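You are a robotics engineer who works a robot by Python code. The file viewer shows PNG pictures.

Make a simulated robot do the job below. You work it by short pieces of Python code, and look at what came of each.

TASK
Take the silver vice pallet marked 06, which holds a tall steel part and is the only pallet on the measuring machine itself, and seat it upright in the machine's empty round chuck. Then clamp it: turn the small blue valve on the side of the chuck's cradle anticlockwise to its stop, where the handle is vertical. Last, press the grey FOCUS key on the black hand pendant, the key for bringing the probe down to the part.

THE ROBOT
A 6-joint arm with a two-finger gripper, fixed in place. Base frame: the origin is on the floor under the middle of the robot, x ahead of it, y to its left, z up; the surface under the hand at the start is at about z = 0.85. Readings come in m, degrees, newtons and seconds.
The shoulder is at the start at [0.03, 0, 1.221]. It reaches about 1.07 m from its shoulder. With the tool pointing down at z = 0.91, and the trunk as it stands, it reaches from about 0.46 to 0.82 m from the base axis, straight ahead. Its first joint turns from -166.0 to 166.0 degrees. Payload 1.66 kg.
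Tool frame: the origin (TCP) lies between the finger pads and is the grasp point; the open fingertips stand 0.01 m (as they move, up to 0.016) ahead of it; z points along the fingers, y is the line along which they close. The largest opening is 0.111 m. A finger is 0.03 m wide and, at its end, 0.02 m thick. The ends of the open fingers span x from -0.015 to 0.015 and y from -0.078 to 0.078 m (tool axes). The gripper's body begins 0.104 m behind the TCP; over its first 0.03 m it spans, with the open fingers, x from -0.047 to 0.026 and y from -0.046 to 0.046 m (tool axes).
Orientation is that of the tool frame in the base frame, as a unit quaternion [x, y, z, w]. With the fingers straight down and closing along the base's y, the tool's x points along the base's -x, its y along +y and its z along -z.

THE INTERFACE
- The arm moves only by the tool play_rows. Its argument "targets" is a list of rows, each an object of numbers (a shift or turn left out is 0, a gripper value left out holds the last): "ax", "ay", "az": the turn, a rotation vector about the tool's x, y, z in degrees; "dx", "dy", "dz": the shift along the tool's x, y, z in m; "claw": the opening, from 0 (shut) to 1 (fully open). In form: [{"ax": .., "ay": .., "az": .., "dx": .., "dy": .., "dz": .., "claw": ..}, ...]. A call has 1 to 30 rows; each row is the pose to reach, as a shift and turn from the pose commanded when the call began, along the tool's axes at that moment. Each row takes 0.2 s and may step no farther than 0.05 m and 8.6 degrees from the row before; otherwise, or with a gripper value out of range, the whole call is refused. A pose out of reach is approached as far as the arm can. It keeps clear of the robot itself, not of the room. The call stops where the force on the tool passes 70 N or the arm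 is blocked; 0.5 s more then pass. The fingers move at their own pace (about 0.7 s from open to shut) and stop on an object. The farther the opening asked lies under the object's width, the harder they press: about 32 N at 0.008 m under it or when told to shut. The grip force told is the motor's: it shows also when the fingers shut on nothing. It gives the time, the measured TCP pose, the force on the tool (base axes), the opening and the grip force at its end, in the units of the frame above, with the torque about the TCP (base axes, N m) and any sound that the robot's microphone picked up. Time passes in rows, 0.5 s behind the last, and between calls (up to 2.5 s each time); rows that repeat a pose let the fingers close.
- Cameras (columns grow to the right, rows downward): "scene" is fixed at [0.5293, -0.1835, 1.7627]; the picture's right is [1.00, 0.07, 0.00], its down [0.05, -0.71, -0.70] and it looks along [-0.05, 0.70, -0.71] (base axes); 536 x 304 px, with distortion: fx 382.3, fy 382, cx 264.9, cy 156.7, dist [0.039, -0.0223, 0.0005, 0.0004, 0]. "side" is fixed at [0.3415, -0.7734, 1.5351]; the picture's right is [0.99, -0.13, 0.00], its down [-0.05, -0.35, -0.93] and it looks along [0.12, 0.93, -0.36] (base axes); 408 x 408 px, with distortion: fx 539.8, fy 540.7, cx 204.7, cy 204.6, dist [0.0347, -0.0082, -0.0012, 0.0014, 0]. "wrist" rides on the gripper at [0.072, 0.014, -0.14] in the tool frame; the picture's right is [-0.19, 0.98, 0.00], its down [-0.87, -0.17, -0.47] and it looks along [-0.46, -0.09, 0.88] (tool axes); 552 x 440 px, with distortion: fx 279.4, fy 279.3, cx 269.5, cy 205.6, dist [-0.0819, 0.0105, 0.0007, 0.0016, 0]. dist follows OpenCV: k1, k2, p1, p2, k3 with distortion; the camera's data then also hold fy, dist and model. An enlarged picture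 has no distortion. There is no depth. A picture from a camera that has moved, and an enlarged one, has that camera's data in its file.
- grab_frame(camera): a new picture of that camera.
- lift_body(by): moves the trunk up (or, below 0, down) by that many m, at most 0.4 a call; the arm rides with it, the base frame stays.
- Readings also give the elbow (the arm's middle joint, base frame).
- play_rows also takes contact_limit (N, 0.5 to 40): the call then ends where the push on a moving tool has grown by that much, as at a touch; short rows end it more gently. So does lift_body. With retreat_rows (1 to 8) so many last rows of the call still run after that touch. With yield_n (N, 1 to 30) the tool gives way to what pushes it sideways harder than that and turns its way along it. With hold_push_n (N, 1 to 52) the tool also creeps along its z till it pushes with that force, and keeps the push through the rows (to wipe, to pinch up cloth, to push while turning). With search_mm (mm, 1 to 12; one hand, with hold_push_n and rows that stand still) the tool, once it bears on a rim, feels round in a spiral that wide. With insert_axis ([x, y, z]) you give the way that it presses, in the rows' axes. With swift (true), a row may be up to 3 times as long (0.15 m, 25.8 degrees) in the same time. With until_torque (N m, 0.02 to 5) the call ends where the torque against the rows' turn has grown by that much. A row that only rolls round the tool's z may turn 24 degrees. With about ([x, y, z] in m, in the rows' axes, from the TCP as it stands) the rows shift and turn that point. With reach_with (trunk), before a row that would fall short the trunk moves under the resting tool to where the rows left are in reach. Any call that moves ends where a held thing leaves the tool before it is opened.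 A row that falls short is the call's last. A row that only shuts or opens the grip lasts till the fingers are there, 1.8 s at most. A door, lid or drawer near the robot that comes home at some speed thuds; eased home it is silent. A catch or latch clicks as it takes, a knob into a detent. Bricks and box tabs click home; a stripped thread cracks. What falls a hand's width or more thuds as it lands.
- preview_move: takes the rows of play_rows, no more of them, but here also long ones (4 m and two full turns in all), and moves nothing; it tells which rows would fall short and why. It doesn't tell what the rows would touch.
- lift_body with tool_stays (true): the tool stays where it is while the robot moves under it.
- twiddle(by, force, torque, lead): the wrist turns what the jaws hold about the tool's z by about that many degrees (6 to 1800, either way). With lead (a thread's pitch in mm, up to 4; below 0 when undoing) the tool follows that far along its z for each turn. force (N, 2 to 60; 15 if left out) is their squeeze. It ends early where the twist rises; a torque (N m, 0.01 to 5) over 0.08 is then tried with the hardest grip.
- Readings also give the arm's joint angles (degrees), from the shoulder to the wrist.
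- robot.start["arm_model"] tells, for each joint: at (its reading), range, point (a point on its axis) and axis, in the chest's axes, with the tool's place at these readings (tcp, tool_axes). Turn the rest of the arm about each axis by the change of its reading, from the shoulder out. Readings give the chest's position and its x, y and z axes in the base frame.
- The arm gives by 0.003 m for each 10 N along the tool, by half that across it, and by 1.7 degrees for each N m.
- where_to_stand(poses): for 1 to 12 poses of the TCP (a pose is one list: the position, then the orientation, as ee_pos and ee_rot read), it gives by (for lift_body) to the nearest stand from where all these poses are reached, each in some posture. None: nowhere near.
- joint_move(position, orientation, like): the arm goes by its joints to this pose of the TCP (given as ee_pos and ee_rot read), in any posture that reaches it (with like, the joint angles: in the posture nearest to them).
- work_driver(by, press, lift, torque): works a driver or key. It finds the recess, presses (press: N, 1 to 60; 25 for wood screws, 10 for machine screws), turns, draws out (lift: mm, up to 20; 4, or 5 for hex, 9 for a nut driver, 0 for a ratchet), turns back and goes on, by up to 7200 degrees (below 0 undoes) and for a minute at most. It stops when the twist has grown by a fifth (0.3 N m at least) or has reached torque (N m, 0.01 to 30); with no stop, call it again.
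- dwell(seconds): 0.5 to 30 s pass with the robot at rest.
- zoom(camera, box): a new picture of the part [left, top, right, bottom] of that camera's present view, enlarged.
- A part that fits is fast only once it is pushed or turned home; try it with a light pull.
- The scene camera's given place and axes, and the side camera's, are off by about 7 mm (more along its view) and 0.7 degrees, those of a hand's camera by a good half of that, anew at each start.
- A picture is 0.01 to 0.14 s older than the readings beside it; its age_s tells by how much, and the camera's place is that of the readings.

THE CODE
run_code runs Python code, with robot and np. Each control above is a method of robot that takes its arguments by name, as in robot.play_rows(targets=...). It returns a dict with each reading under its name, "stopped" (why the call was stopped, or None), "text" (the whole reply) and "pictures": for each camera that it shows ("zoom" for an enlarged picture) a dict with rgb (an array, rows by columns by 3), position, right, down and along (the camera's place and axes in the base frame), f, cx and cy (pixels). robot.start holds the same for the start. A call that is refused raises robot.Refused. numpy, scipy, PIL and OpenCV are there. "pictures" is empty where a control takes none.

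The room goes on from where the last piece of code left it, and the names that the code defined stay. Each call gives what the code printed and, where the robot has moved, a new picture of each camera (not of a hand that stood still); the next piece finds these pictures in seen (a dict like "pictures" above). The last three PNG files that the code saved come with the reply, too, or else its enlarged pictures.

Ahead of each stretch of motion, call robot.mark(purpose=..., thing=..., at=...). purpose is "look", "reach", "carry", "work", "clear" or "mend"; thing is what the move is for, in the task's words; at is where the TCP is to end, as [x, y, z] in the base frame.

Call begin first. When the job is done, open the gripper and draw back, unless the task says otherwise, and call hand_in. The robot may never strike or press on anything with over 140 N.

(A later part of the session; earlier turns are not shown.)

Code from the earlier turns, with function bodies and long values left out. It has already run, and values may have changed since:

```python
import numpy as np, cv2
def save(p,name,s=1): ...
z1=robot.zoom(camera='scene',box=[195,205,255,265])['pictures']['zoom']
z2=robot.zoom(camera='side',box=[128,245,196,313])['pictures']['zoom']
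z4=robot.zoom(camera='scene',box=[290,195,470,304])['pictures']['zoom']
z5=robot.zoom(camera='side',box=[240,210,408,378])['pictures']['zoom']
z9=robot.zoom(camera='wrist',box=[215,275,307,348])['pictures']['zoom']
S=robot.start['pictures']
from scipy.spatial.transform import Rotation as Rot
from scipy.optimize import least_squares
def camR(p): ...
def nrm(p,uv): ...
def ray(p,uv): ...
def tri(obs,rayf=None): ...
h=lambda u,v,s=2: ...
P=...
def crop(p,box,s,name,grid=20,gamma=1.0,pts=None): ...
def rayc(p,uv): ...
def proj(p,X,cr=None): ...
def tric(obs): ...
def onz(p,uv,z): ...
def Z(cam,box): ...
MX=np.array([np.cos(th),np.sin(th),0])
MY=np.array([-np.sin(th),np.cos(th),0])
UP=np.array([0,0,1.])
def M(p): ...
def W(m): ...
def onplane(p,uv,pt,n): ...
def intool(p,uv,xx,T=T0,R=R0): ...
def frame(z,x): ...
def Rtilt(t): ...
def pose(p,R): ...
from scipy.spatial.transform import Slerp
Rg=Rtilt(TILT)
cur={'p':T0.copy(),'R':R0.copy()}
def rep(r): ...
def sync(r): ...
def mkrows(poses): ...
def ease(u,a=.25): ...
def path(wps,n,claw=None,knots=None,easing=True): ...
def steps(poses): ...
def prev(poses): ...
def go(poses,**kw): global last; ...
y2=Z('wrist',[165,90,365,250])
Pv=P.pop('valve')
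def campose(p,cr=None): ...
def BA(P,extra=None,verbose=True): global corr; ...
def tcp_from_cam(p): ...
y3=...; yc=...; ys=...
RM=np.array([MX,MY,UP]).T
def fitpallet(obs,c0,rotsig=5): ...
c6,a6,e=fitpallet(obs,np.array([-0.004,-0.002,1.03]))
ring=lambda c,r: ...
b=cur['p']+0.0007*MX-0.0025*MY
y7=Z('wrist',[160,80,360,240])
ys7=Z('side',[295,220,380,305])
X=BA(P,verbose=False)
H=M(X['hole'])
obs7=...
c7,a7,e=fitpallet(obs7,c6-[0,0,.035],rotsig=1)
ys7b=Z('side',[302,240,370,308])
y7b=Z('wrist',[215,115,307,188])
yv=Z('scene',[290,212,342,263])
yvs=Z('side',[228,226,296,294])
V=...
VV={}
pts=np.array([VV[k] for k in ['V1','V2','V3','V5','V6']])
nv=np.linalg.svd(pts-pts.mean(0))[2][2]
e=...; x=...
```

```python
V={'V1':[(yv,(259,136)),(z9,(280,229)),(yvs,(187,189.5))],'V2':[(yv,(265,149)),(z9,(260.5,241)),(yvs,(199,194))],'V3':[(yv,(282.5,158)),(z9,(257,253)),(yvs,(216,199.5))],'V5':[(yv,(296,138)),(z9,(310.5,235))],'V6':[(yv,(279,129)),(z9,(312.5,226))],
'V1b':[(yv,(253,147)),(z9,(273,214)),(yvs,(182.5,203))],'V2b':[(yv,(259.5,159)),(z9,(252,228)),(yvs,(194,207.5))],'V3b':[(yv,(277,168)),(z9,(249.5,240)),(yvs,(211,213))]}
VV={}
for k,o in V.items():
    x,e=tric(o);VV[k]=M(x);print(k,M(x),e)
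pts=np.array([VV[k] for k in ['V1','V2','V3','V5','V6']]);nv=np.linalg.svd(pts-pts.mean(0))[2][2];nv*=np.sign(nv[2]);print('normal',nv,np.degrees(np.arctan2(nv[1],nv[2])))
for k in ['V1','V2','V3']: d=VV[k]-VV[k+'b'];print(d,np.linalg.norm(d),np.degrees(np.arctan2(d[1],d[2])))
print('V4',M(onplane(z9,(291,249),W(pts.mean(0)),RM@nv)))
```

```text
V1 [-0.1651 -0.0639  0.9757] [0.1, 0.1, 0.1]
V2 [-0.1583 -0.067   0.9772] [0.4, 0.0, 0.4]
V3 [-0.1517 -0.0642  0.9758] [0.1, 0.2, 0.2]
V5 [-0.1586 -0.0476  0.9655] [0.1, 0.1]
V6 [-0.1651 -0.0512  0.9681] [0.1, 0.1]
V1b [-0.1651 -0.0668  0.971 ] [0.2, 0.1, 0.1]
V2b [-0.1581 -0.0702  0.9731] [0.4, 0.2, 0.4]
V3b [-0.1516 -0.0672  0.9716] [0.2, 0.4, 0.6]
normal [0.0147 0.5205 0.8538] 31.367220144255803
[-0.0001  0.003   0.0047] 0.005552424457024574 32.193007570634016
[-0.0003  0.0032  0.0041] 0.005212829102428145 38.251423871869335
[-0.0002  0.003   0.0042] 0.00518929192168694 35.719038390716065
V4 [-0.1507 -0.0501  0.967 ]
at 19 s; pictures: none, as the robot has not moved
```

```python
for uv in [(530,675),(560,600),(590,490),(612,380),(626,210)]:
    print(M(onplane(S['side'],(uv[0]/2.5,uv[1]/2.5),W([-.353,0,0]),MX)))
vc=np.array([-0.1584,-0.0588,0.9692])
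def Rval(a):
    a=np.radians(a);return frame(MX,-MY*np.cos(a)+UP*np.sin(a))
w7=dict(seen['wrist']);T7,R7=tcp_from_cam(w7);print('tcp cam',M(T7),'b',M(b))
cur['p']=b.copy();cur['p'][2]=0.9962;cur['R']=Rg.copy()
sl=Slerp([0,1],Rot.from_matrix([Rg,Rval(31)]))
back=cur['p']-0.075*Rg[:,2]
wps=[(back,Rg),(W([-0.06,-0.135,1.085]),sl(.22).as_matrix()),(W([-0.175,-0.135,1.04]),sl(.62).as_matrix()),(W([-0.205,vc[1],vc[2]+.001]),Rval(31))]
pl=path(wps,26)
t=prev(pl)
for q in pl[::2]: print(M(q[0]),M(q[0]-.25*q[1][:,2]))
prev(wps+[(W(vc),Rval(31)),(W(vc),Rval(60)),(W(vc),Rval(95)),(W(vc-[.05,0,0]),Rval(90))])
```

```text
[-0.353   0.0043  0.8551]
[-0.353   0.058   0.9246]
[-0.353   0.1112  1.0371]
[-0.353   0.1482  1.1528]
[-0.353   0.1648  1.3314]
tcp cam [-0.0026 -0.0051  0.9959] b [-0.0025 -0.0063  1.03  ]
steps (np.float64(0.03293454143301119), np.float64(6.360578892697276))
every row is in reach
[-0.0025 -0.0079  0.9987] [-0.0025 -0.1686  1.1902]
[-0.0025 -0.0211  1.0178] [-0.0025 -0.1818  1.2093]
[-0.0025 -0.0475  1.0485] [-0.0025 -0.2082  1.24  ]
[-0.0167 -0.0939  1.0716] [-0.0467 -0.238   1.2737]
[-0.055  -0.1341  1.0847] [-0.1264 -0.2544  1.2919]
[-0.0906 -0.135   1.0807] [-0.2028 -0.2311  1.2823]
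[-0.1298 -0.135   1.0675] [-0.2806 -0.2074  1.2533]
[-0.1627 -0.135   1.0502] [-0.3477 -0.1855  1.2106]
[-0.1807 -0.1333  1.0332] [-0.3939 -0.1648  1.1599]
[-0.1933 -0.117   1.0139] [-0.4274 -0.1331  1.1003]
[-0.2016 -0.0912  0.9936] [-0.4474 -0.0973  1.0391]
[-0.2045 -0.0707  0.9789] [-0.454  -0.0724  0.9954]
[-0.205  -0.0601  0.9712] [-0.455  -0.0603  0.973 ]
steps (np.float64(0.12349089035228465), np.float64(43.88293741173039))
every row is in reach
at 19 s; pictures: scene, wrist, side
```

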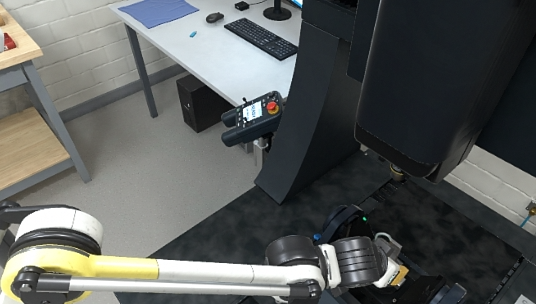

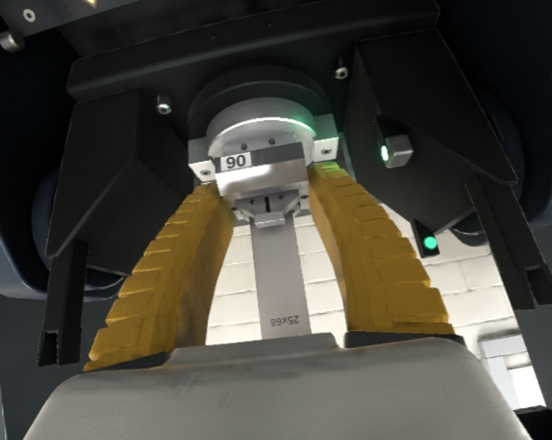

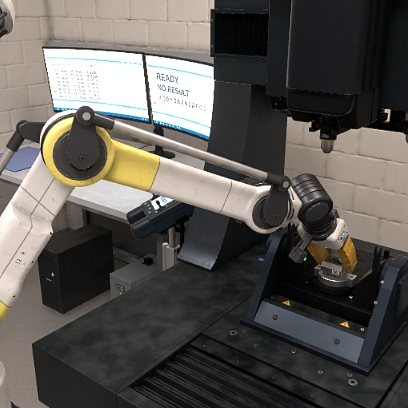

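```python
p0=cur['p']-0.0015*UP
robot.mark(purpose='clear',thing='silver vice pallet 06',at=[float(a) for a in back])
r8=go([(p0,Rg,0.0),(p0,Rg,0.40),(p0,Rg,0.58)])
y8=Z('wrist',[160,80,360,240]);y8['view']='v8'
crop(y8,(0,0,552,440),2,'c.png',gamma=.8,grid=40,pts=[uv for k,p,uv in obs7 if p is y7]+[(456.5,202),(131,260.3)])
```

```text
{'stopped': None, 't': 19.4, 'ee_pos': [0.7675, 0.2605, 0.9942], 'ee_rot': [-0.36, 0.868, 0.13, 0.316], 'ft_force': [0.0, 0.8, -0.5], 'moment': [0.03, 0.01, 0.01], 'gripper_width': 0.0649, 'grip_force': 1.1, 'joint angles': [-13.3, 36.4, 0.0, 113.2, 23.7, 56.8, -38.9], 'trunk travel left (down, up)': [-0.019, 0.571]}
['mean force: [0.99, 0.91, 2.89]', "joints allow a turn about the tool's z of: [210.0, -130.0]"]
M [-0.0009 -0.005   0.9942] err mm [ 2.045  -0.2528 -0.5   ] rot err [ 0.0719  0.0351 -0.0783]
at 19 s; pictures: scene, wrist, side, c.png
```

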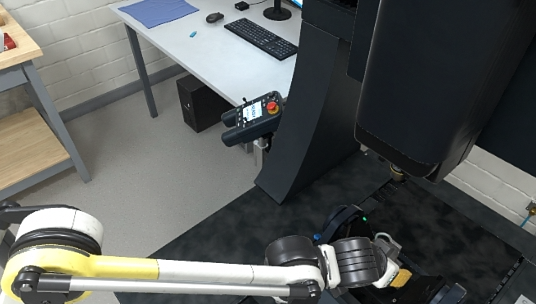

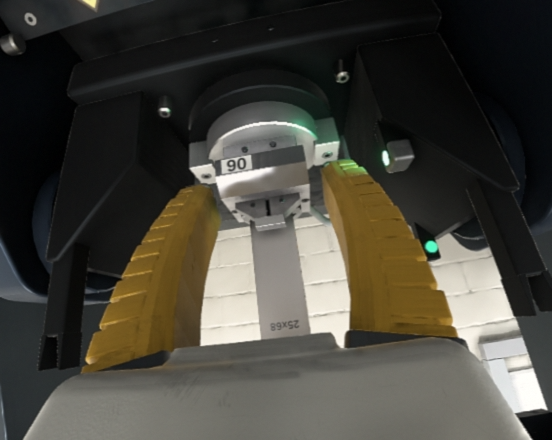

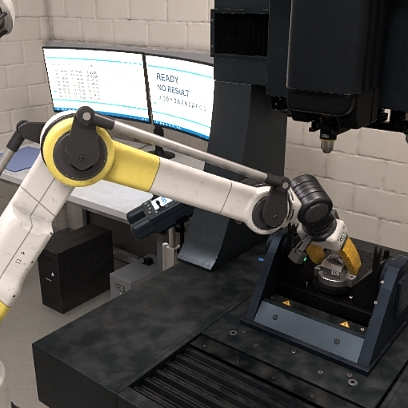

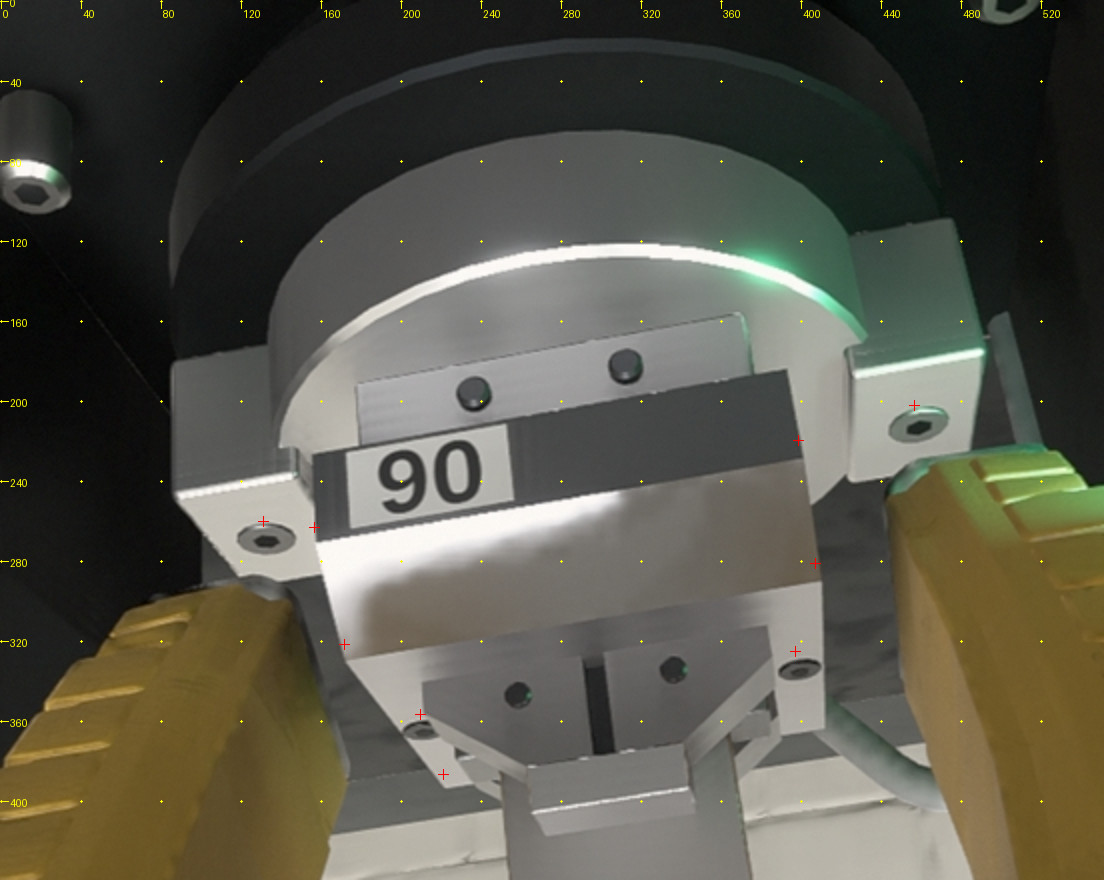

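```python
back=cur['p']-0.08*Rg[:,2]
wps=[(back,Rg),(W([-0.06,-0.135,1.085]),sl(.22).as_matrix()),(W([-0.175,-0.135,1.04]),sl(.62).as_matrix()),(W([-0.205,vc[1],vc[2]+.001]),Rval(31))]
pl=path(wps,24,claw=lambda s:0.58 if s<0.5 else 0.2)
t=prev(pl)
if 'every row' in t:
    robot.mark(purpose='reach',thing='small blue valve',at=[float(a) for a in W(vc)])
    r9=go(pl)
    y9=Z('wrist',[180,90,340,218]);y9['view']='v9';yc9=Z('scene',[265,185,345,255]);ys9=Z('side',[210,215,295,300])
    w9=dict(seen['wrist']) if False else None
    vp=[W(v) for v in VV.values()]
    crop(ys9,(0,0,408,408),2,'a.png',gamma=.7,grid=40);crop(yc9,(0,0,536,306),2,'b.png',gamma=.7,grid=40);crop(y9,(0,0,552,440),2,'c.png',gamma=.55,grid=40,pts=[proj(y9,v) for v in vp])
```

```text
steps (np.float64(0.03541098193120315), np.float64(6.943678781452688))
every row is in reach
{'stopped': None, 't': 24.7, 'ee_pos': [0.5856, 0.3675, 0.9719], 'ee_rot': [0.436, -0.557, 0.702, -0.087], 'ft_force': [-0.4, -0.4, 0.4], 'moment': [-0.04, 0.0, 0.0], 'gripper_width': 0.0231, 'grip_force': 2.2, 'joint angles': [-55.2, 58.4, 0.0, 135.3, -90.0, 100.1, -30.8], 'trunk travel left (down, up)': [-0.019, 0.571]}
["joints allow a turn about the tool's z of: [200.0, -140.0]"]
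M [-0.2052 -0.058   0.9719] err mm [0.454  0.7143 1.7   ] rot err [ 0.0618 -0.0997  0.0121]
at 25 s; pictures: scene, wrist, side, a.png, b.png, c.png
```

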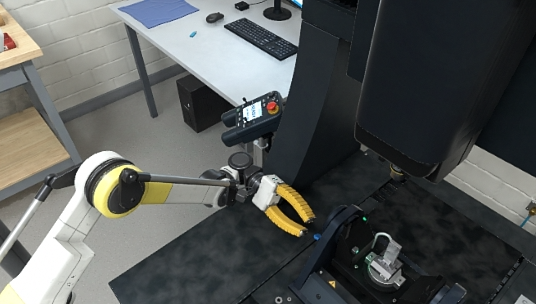

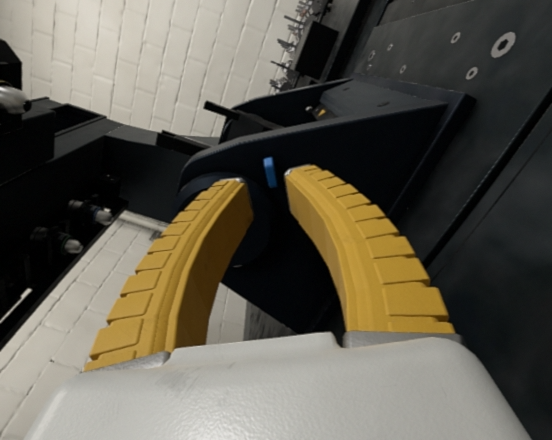

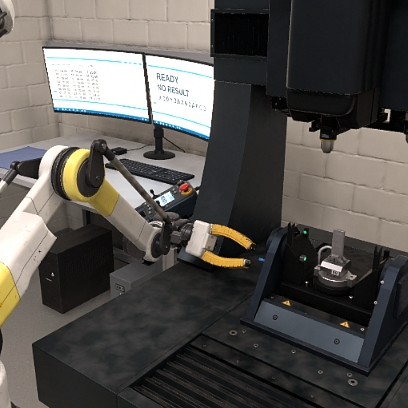

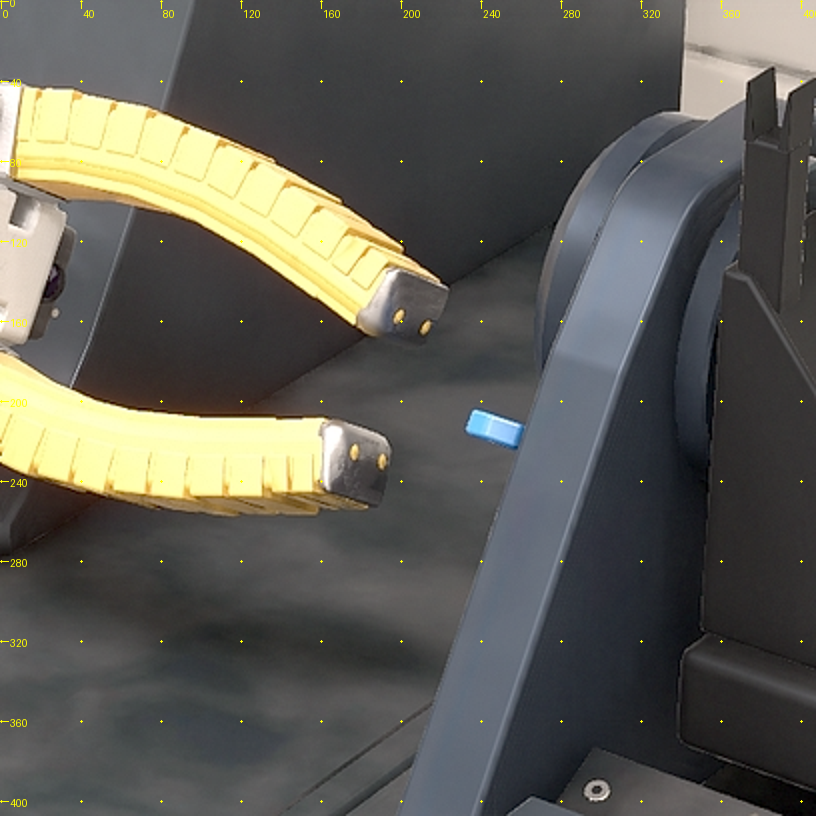

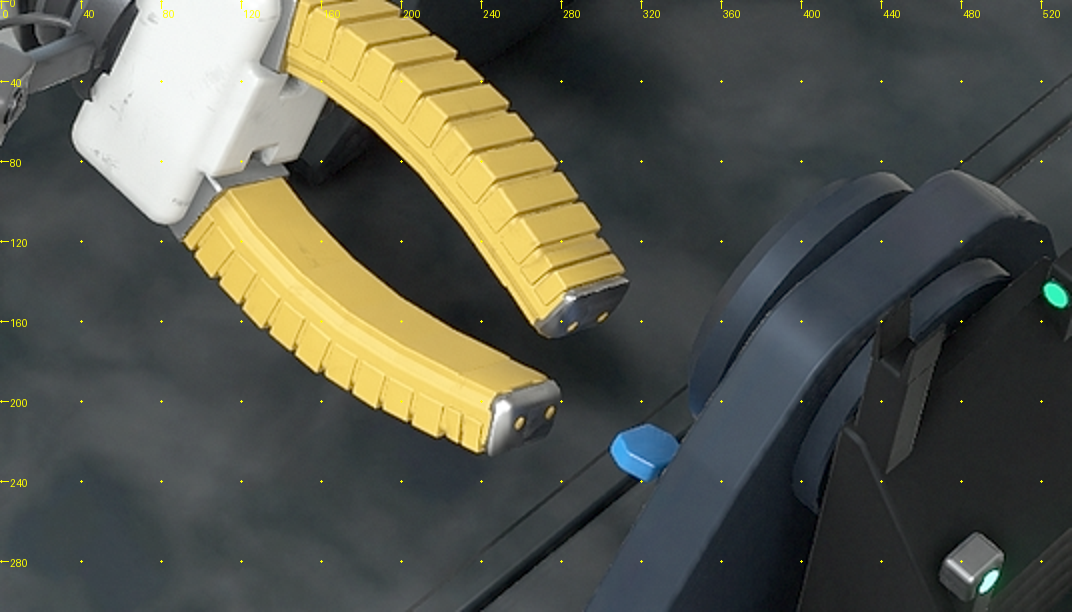

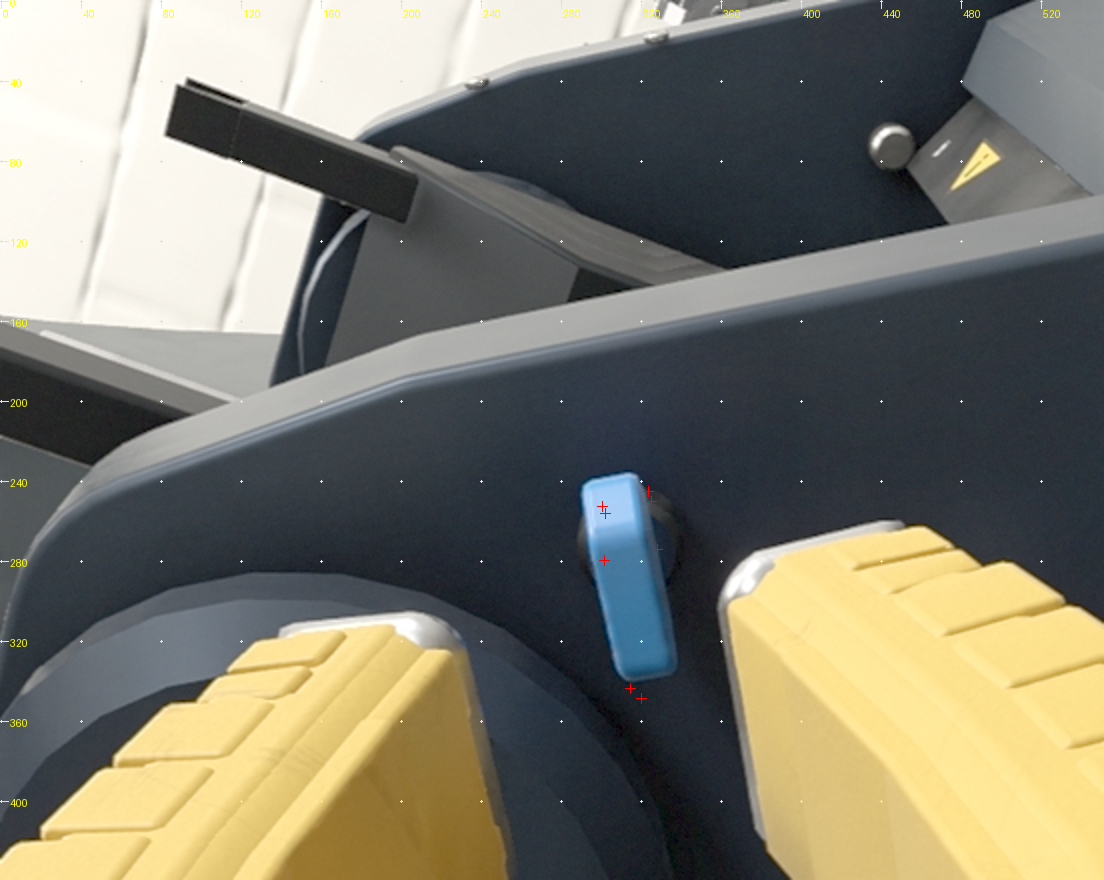

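```python
w9=dict(seen['wrist']);w9['cam']='wrist';w9['view']='v9'
V9={'V1':(297.5,271),'V2':(293,243),'V6':(309,338),'V1b':(324,266),'V2b':(318,239)}
for k in V: P[k]=V[k]+([(y9,V9[k])] if k in V9 else [])
X=BA(P,verbose=False)
for k in V: VV[k]=M(X[k]);print(k,VV[k],[round(float(np.linalg.norm(proj(p,X[k])-uv)),1) for p,uv in P[k]])
vc2=(VV['V2']+VV['V5'])/2-0.5*np.mean([VV[k]-VV[k+'b'] for k in ['V1','V2','V3']],0);print('vc',vc2,(VV['V1b']+VV['V6'])/2)
T9,R9=tcp_from_cam(w9);print('tcp',M(T9),M(cur['p']))
F={'ud1':[(ys9,(199,157.5)),(yc9,(285.5,163))],'ud2':[(ys9,(212.5,163.5)),(yc9,(301.5,157))],'ld1':[(ys9,(177,225)),(yc9,(259.5,211))],'ld2':[(ys9,(191,230)),(yc9,(274.5,205.5))],
'u out f':[(ys9,(195,134)),(yc9,(284,146))],'u out b':[(ys9,(224,143)),(yc9,(314,139))],'l out f':[(ys9,(163,245)),(yc9,(245,227))],
'u pad':[(ys9,(178,162)),(yc9,(268,162)),(y9,(232,325))],'l pad':[(ys9,(160,208)),(yc9,(248,195)),(y9,(364,301))]}
FF={}
for k,o in F.items():
    x,e=tric(o);FF[k]=M(x);print(k,M(x),'tool',cur['R'].T@(x-cur['p']),e)
print('dots mid',np.mean([FF[k] for k in ['ud1','ud2','ld1','ld2']],0))
def circ(pts):
    A=np.c_[2*pts,np.ones(len(pts))];s=np.linalg.lstsq(A,(pts**2).sum(1),rcond=None)[0];return s[:2],np.sqrt(s[2]+s[:2]@s[:2])
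bp=np.array([M(onplane(y9,uv,W([-.1415,0,0]),MX))[1:] for uv in [(2,332),(45,303),(100,289),(160,287),(210,298),(255,322),(295,356),(322,398),(334,435)]])
cb,rb=circ(bp);print(bp,cb,rb,'gap from axis',np.linalg.norm(cb-vc2[1:])-rb)
for xx in (-.148,-.15,-.152,-.155):
    bp2=np.array([M(onplane(y9,uv,W([xx,0,0]),MX))[1:] for uv in [(2,388),(42,353),(85,338),(110,335)]]);print(xx,np.linalg.norm(bp2-cb,axis=1))
crop(yc9,(300,60,500,260),4,'a.png',gamma=.6,grid=0,pts=[proj(yc9,W([xx,cb[0]+rb*np.cos(a),cb[1]+rb*np.sin(a)])) for xx in(-.152,) for a in np.linspace(0,2*np.pi,40)])
y9b=Z('wrist',[160,140,340,284]);y9b['view']='v9'
crop(y9b,(0,0,552,440),2,'b.png',gamma=.45,grid=0,pts=[proj(y9b,W([xx,cb[0]+rb*np.cos(a),cb[1]+rb*np.sin(a)])) for xx in(-.152,) for a in np.linspace(0,2*np.pi,40)])
```

```text
scene [ 3.7406 -0.9698 -2.6341] [-0.1451 -0.3723  0.1358] sd [1.8263 1.4269 1.4086]
side [-3.041  -0.3497 -0.9507] [ 0.2259 -0.0235 -0.1889] sd [1.8507 1.868  1.8001]
wrist [ 0.1359 -0.0554 -4.6031] [ 0.143   0.0685 -0.404 ] sd [0.6201 0.5533 0.8216]
v0 [ 0.1007 -0.3539 -0.1246] [ 0.0675 -0.0036 -0.    ] sd [0.4239 0.4221 0.4107]
v1 [0.0243 0.0326 0.0048] [ 0.0007 -0.0025 -0.0004] sd [0.4043 0.4072 0.4131]
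v2 [-0.8545 -0.139  -0.0361] [-0.0336 -0.0112 -0.0416] sd [0.4026 0.3519 0.3298]
v3 [0.3884 0.5477 0.1347] [-0.0301  0.0174 -0.0139] sd [0.3835 0.3498 0.3712]
v6 [ 0.1324 -0.5809 -0.518 ] [ 0.0419 -0.0005  0.0194] sd [0.3833 0.446  0.4634]
v7 [-0.1033  0.4082  0.3422] [-0.0254 -0.0081  0.0105] sd [0.3792 0.4195 0.4348]
v9 [0.1425 0.0804 0.0958] [-0.0038  0.0139 -0.0001] sd [0.4602 0.4943 0.4986]
V1 [-0.1649 -0.064   0.9767] [0.6, 0.3, 0.8, 0.7]
V2 [-0.1581 -0.0673  0.9787] [0.5, 1.1, 1.6, 0.8]
V3 [-0.1515 -0.0642  0.977 ] [0.1, 0.3, 0.2]
V5 [-0.1584 -0.0476  0.9665] [0.2, 0.2]
V6 [-0.1649 -0.0509  0.9691] [0.7, 0.7, 0.7]
V1b [-0.1648 -0.0669  0.972 ] [0.5, 0.3, 1.0, 0.7]
V2b [-0.1579 -0.07    0.9742] [0.9, 1.1, 0.9, 0.6]
V3b [-0.1513 -0.0672  0.9728] [0.4, 0.8, 1.5]
vc [-0.1582 -0.0589  0.9704] [-0.1649 -0.0589  0.9705]
tcp [-0.2045 -0.0586  0.9733] [-0.205  -0.0588  0.9702]
ud1 [-0.1919 -0.0563  0.9914] tool [ 0.0087 -0.0195  0.0131] [0.1, 0.1]
ud2 [-0.1929 -0.0417  0.9824] tool [-0.0084 -0.0193  0.0121] [0.1, 0.1]
ld1 [-0.192  -0.0738  0.9614] tool [0.0084 0.0153 0.013 ] [0.0, 0.0]
ld2 [-0.1923 -0.0606  0.9534] tool [-0.0071  0.0154  0.0127] [0.1, 0.1]
u out f [-0.1954 -0.0551  1.0027] tool [ 0.0135 -0.0297  0.0096] [0.0, 0.0]
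u out b [-0.1932 -0.0317  0.9899] tool [-0.013  -0.0308  0.0118] [0.3, 0.3]
l out f [-0.1931 -0.0837  0.9541] tool [0.0131 0.0266 0.0119] [0.2, 0.2]
u pad [-0.1999 -0.0624  0.9886] tool [ 0.0125 -0.0139  0.0051] [0.4, 0.8, 1.0]
l pad [-0.2009 -0.0753  0.9685] tool [0.0133 0.01   0.0041] [0.3, 0.5, 0.3]
dots mid [-0.1923 -0.0581  0.9722]
[[-0.0165  1.0355]
 [-0.0275  1.0274]
 [-0.0355  1.0161]
 [-0.0409  1.0029]
 [-0.0424  0.9911]
 [-0.0402  0.9791]
 [-0.0351  0.967 ]
 [-0.0265  0.9567]
 [-0.0175  0.9501]] [0.0068 0.9924] 0.048848588887191284 gap from axis 0.020381350415093404
-0.148 [0.0407 0.0404 0.0396 0.0392]
-0.15 [0.0408 0.0408 0.0404 0.04  ]
-0.152 [0.0409 0.0413 0.0411 0.0409]
-0.155 [0.0412 0.0421 0.0422 0.0422]
at 25 s; pictures: a.png, b.png
```

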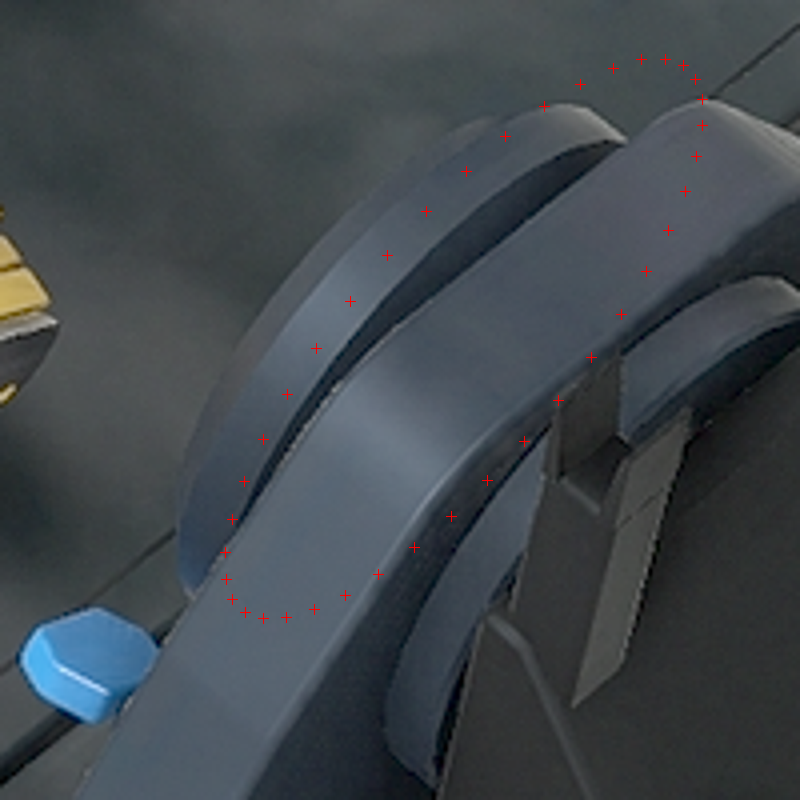

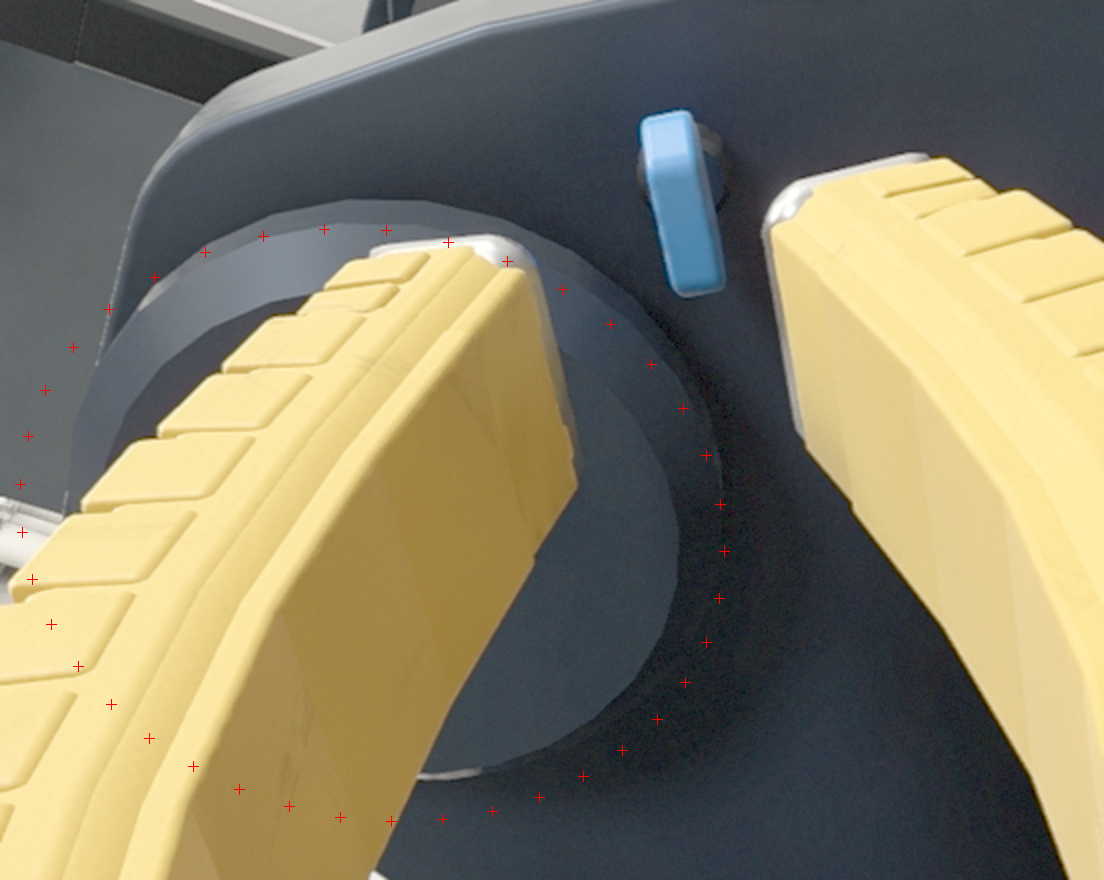

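```python
cw=[[(150,290),(200,243),(260,213),(340,199),(420,200),(500,216),(580,255),(650,313),(705,398),(722,470)],[(95,370),(140,308),(205,257),(290,228),(380,222),(440,230)],[(120,450),(165,370),(230,320),(300,297),(600,375),(660,445),(680,530),(662,620),(590,718),(490,768),(420,778)]]
cs=[[(622,143),(590,142),(520,172),(440,250),(360,343),(290,435),(240,520)],[(555,103),(500,122),(430,170),(350,250),(280,340),(220,440),(185,520)],[(480,120),(410,158),(340,215),(270,295),(215,380),(185,460)]]
def resb(x):
    r=[]
    for i in range(3):
        rr=x[5] if i<2 else x[6]
        for p,uv,w in [(y9b,h(*q),1) for q in cw[i]]+[(yc9,(300+q[0]/4-.5,60+q[1]/4-.5),.3) for q in cs[i]]:
            m=M(onplane(p,uv,W([x[2+i],0,0]),MX));r.append(w*1000*(np.linalg.norm(m[1:]-x[:2])-rr))
    return r
s=least_squares(resb,[0,.995,-.148,-.156,-.162,.047,.042],x_scale=.001,loss='soft_l1');B=s.x;print(B,np.round(s.fun,1))
d=B[:2]-vc2[1:];print('dist',np.linalg.norm(d),'gap rim',np.linalg.norm(d)-B[5],'gap face',np.linalg.norm(d)-B[6],'dir from front',np.degrees(np.arctan2(d[1],-d[0])))
for a in range(30,100,10):
    R=Rval(a);o=[]
    for hw,ht in [(.0135,.0205),(.015,.023)]:
        c=R.T@(RM@np.r_[0,d]);q=np.clip(c[:2],[-hw,-ht],[hw,ht]);o.append(1000*(np.linalg.norm(c[:2]-q)-B[5]))
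    print(a,np.round(o,1))
```

```text
[-0.002   0.9907 -0.1485 -0.157  -0.1635  0.0442  0.0378] [-0.   0.5  0.5 -0.1 -0.3 -0.1 -0.3 -0.2 -0.1 -0.1 -0.   0.3  0.8 -0.2 -0.7 -0.2  0.3 -0.1  0.   0.4  0.2 -0.1 -0.3  0.2  0.4  0.4  0.1 -0.3 -0.5
 -0.2 -1.1 -0.4  0.  -0.1  0.6  1.2  0.3 -0.6 -0.4  0.1  0.3 -0.1 -0.   0.3  0.3  0.2 -0.3]
dist 0.06039769805477925 gap rim 0.01622557924342581 gap face 0.022550311626521942 dir from front 160.29813066414025
30 [ -8.  -10.8]
40 [ -8.3 -11.2]
50 [ -7.3 -10. ]
60 [-5.2 -7.7]
70 [-4.3 -6.8]
80 [-5.1 -7.6]
90 [-7.2 -9.9]
at 25 s; pictures: none, as the robot has not moved
```

```python
ax=np.array([-0.0589,0.9704]);offv=np.array([0,0.0007,0.002])
def vpose(a,gap=0.0,xx=-0.163):
    rho=-25+(a-31)*37/59;R=Rval(rho);t=np.radians(a)
    c=ax+0.0113*np.array([-np.cos(t),np.sin(t)])-0.0026*np.array([np.sin(t),np.cos(t)])
    p=W(np.r_[xx,c]-offv)-R@np.array([-0.0135-gap,0.010,0])
    return p,R
pa=vpose(31,0.004);pb=vpose(31,0.005,-0.186)
print(M(pa[0]),M(pb[0]))
pl=path([(pb[0],Rval(-20)),pa],13,claw=0.0,knots=[0,.66,1])
t=prev(pl);t=prev(pl+[vpose(a) for a in (40,60,80,100)])
if 'every row' in t:
    robot.mark(purpose='reach',thing='small blue valve',at=[float(a) for a in pa[0]])
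    r10=go(pl)
    def vlook():
        global yw,yc,ys
        yw=Z('wrist',[170,130,370,290]);yc=Z('scene',[285,210,345,261]);ys=Z('side',[222,222,290,290])
        crop(ys,(0,0,408,408),2,'a.png',gamma=.7,grid=40);crop(yc,(0,0,536,306),2,'b.png',gamma=.7,grid=40);crop(yw,(0,0,552,440),2,'c.png',gamma=.6,grid=40)
    vlook()
```

```text
[-0.163  -0.0907  0.9737] [-0.186  -0.0916  0.9732]
steps (np.float64(0.007379574928210697), np.float64(7.925407925407932))
every row is in reach
steps (np.float64(0.007643316255300593), np.float64(12.542372881355934))
every row is in reach
{'stopped': None, 't': 27.6, 'ee_pos': [0.5927, 0.3157, 0.9758], 'ee_rot': [-0.124, 0.695, -0.581, 0.405], 'ft_force': [0.2, -0.1, -0.4], 'moment': [-0.05, 0.01, -0.01], 'gripper_width': 0.0, 'grip_force': 22.6, 'joint angles': [-51.9, 54.2, 0.0, 140.3, -90.1, 96.9, 24.9], 'trunk travel left (down, up)': [-0.019, 0.571]}
["joints allow a turn about the tool's z of: [140.0, -190.0]"]
M [-0.1635 -0.0896  0.9758] err mm [0.4205 1.1777 2.1414] rot err [ 0.1675 -0.0727 -0.2368]
at 28 s; pictures: scene, wrist, side, a.png, b.png, c.png
```

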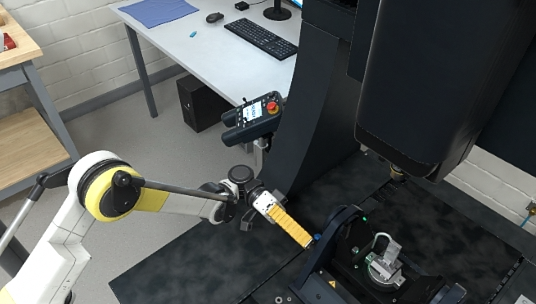

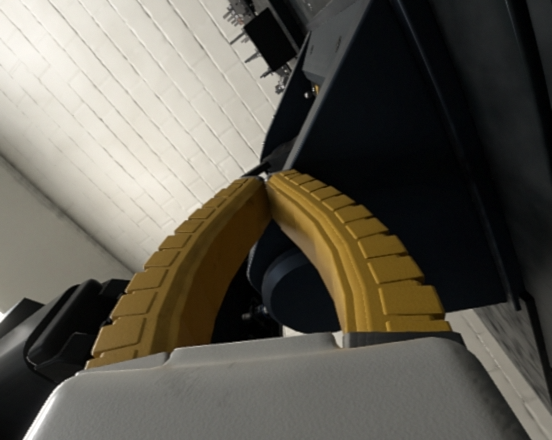

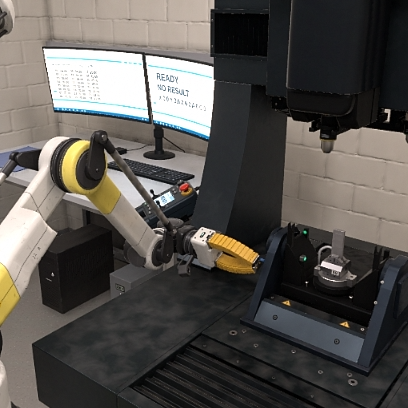

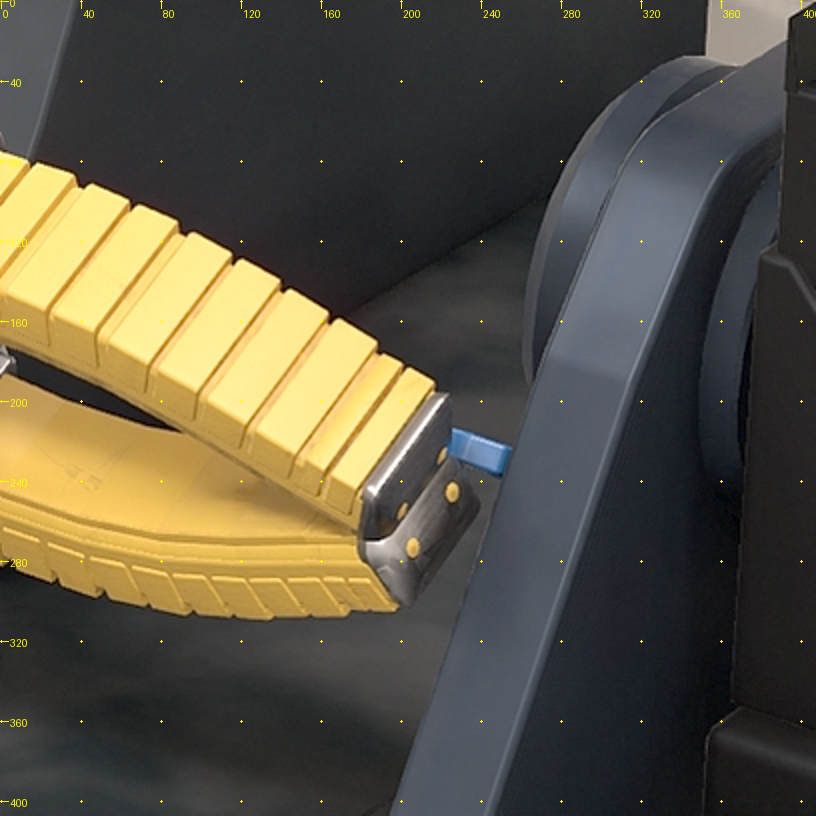

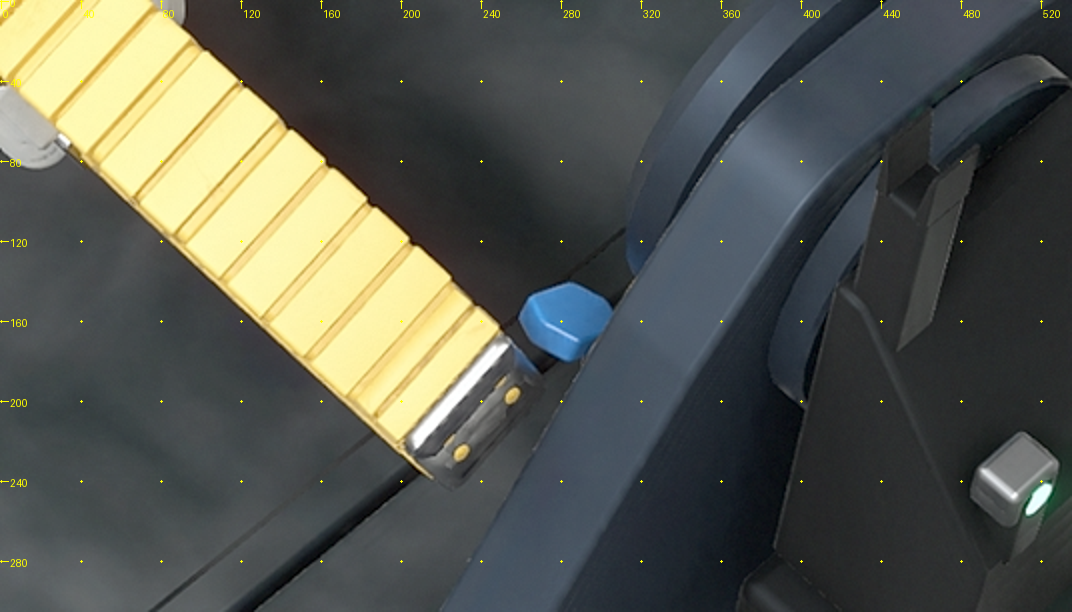

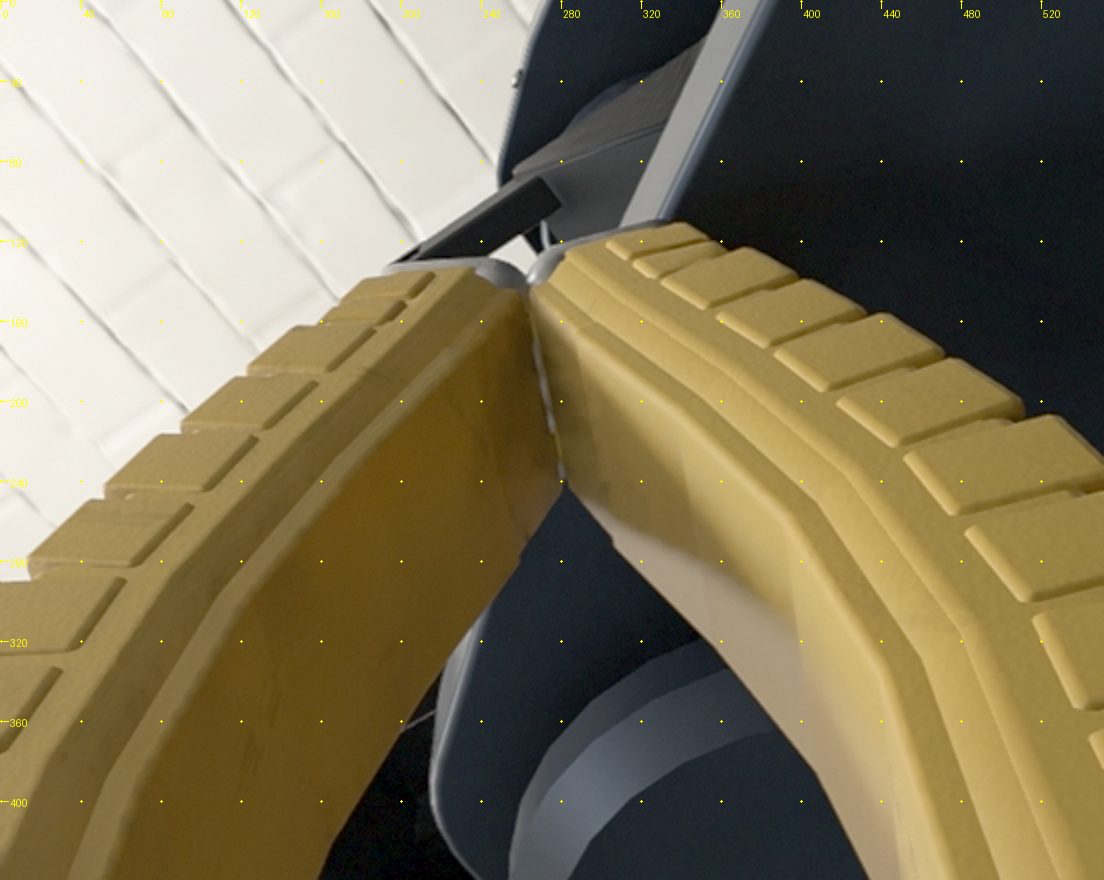

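```python
F={'ld1':[(ys,(206.3,274)),(yc,(230.3,226))],'ld2':[(ys,(225.7,246)),(yc,(256,197.3))],'ud1':[(ys,(201,255.5)),(yc,(225,219.5))],'ud2':[(ys,(220.7,227.5)),(yc,(251.5,190.5))],'l out b':[(ys,(239.5,253)),(yc,(271,187))],'l out f':[(ys,(204,302)),(yc,(226,243))]}
for k,o in F.items():
    x,e=tric(o);print(k,M(x),'tool',cur['R'].T@(x-cur['p']),'tool corr',cur['R'].T@(x-cur['p']-RM@offv),e)
print('blade tip in tool',cur['R'].T@(W(VV['V2b'])-cur['p']))
for nm,o in {'plate edge':[(z4,h(56,510)),(z5,h(29,527))]}.items(): print(M(tric(o)[0]))
```

```text
ld1 [-0.1523 -0.095   0.9674] tool [0.0065 0.0039 0.0107] tool corr [0.008  0.0054 0.0107] [0.1, 0.1]
ld2 [-0.1525 -0.0813  0.9737] tool [-0.0086  0.0039  0.0105] tool corr [-0.0071  0.0054  0.0105] [0.0, 0.0]
ud1 [-0.1523 -0.0992  0.9769] tool [ 0.0063 -0.0065  0.0107] tool corr [ 0.0078 -0.005   0.0107] [0.1, 0.1]
ud2 [-0.1523 -0.0853  0.9832] tool [-0.0089 -0.0063  0.0107] tool corr [-0.0074 -0.0048  0.0107] [0.3, 0.3]
l out b [-0.1545 -0.0687  0.9652] tool [-0.0163  0.017   0.0085] tool corr [-0.0149  0.0185  0.0085] [0.6, 0.6]
l out f [-0.1523 -0.0961  0.956 ] tool [0.0124 0.0137 0.0107] tool corr [0.0139 0.0153 0.0107] [0.2, 0.2]
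blade tip in tool [-0.019   0.0083  0.0051]
[-0.1412 -0.1491  0.8655]
at 28 s; pictures: none, as the robot has not moved
```

```python
XX=-0.1605
angs=list(np.arange(31,104,4.5))
pl=[vpose(31,0.002,XX)]+[vpose(a,0,XX) for a in angs]
robot.mark(purpose='work',thing='small blue valve',at=[float(a) for a in vpose(90,0,XX)[0]])
r11=go(pl,contact_limit=12)
print(angs)
vlook()
```

```text
{'stopped': "stopped in row 18: the force on the tool changed by as much as was asked; the commanded pose now lies on the row's line, as far along as the tool got", 't': 31.6, 'ee_pos': [0.6049, 0.3249, 0.9957], 'ee_rot': [0.348, -0.615, 0.682, -0.188], 'ft_force': [-3.3, -1.1, 6.1], 'moment': [0.0, -0.02, 0.01], 'gripper_width': 0.0, 'grip_force': 21.2, 'joint angles': [-51.5, 53.5, 0.0, 136.1, -90.1, 96.6, -14.3], 'trunk travel left (down, up)': [-0.019, 0.571]}
["joints allow a turn about the tool's z of: [180.0, -150.0]", "stopped in row 18: the force on the tool changed by as much as was asked; the commanded pose now lies on the row's line, as far along as the tool got"]
M [-0.1614 -0.0744  0.9957] err mm [-4.6272 -3.3344  1.6659] rot err [0.0373 0.1006 6.0604]
[np.float64(31.0), np.float64(35.5), np.float64(40.0), np.float64(44.5), np.float64(49.0), np.float64(53.5), np.float64(58.0), np.float64(62.5), np.float64(67.0), np.float64(71.5), np.float64(76.0), np.float64(80.5), np.float64(85.0), np.float64(89.5), np.float64(94.0), np.float64(98.5), np.float64(103.0)]
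at 32 s; pictures: scene, wrist, side, a.png, b.png, c.png
```

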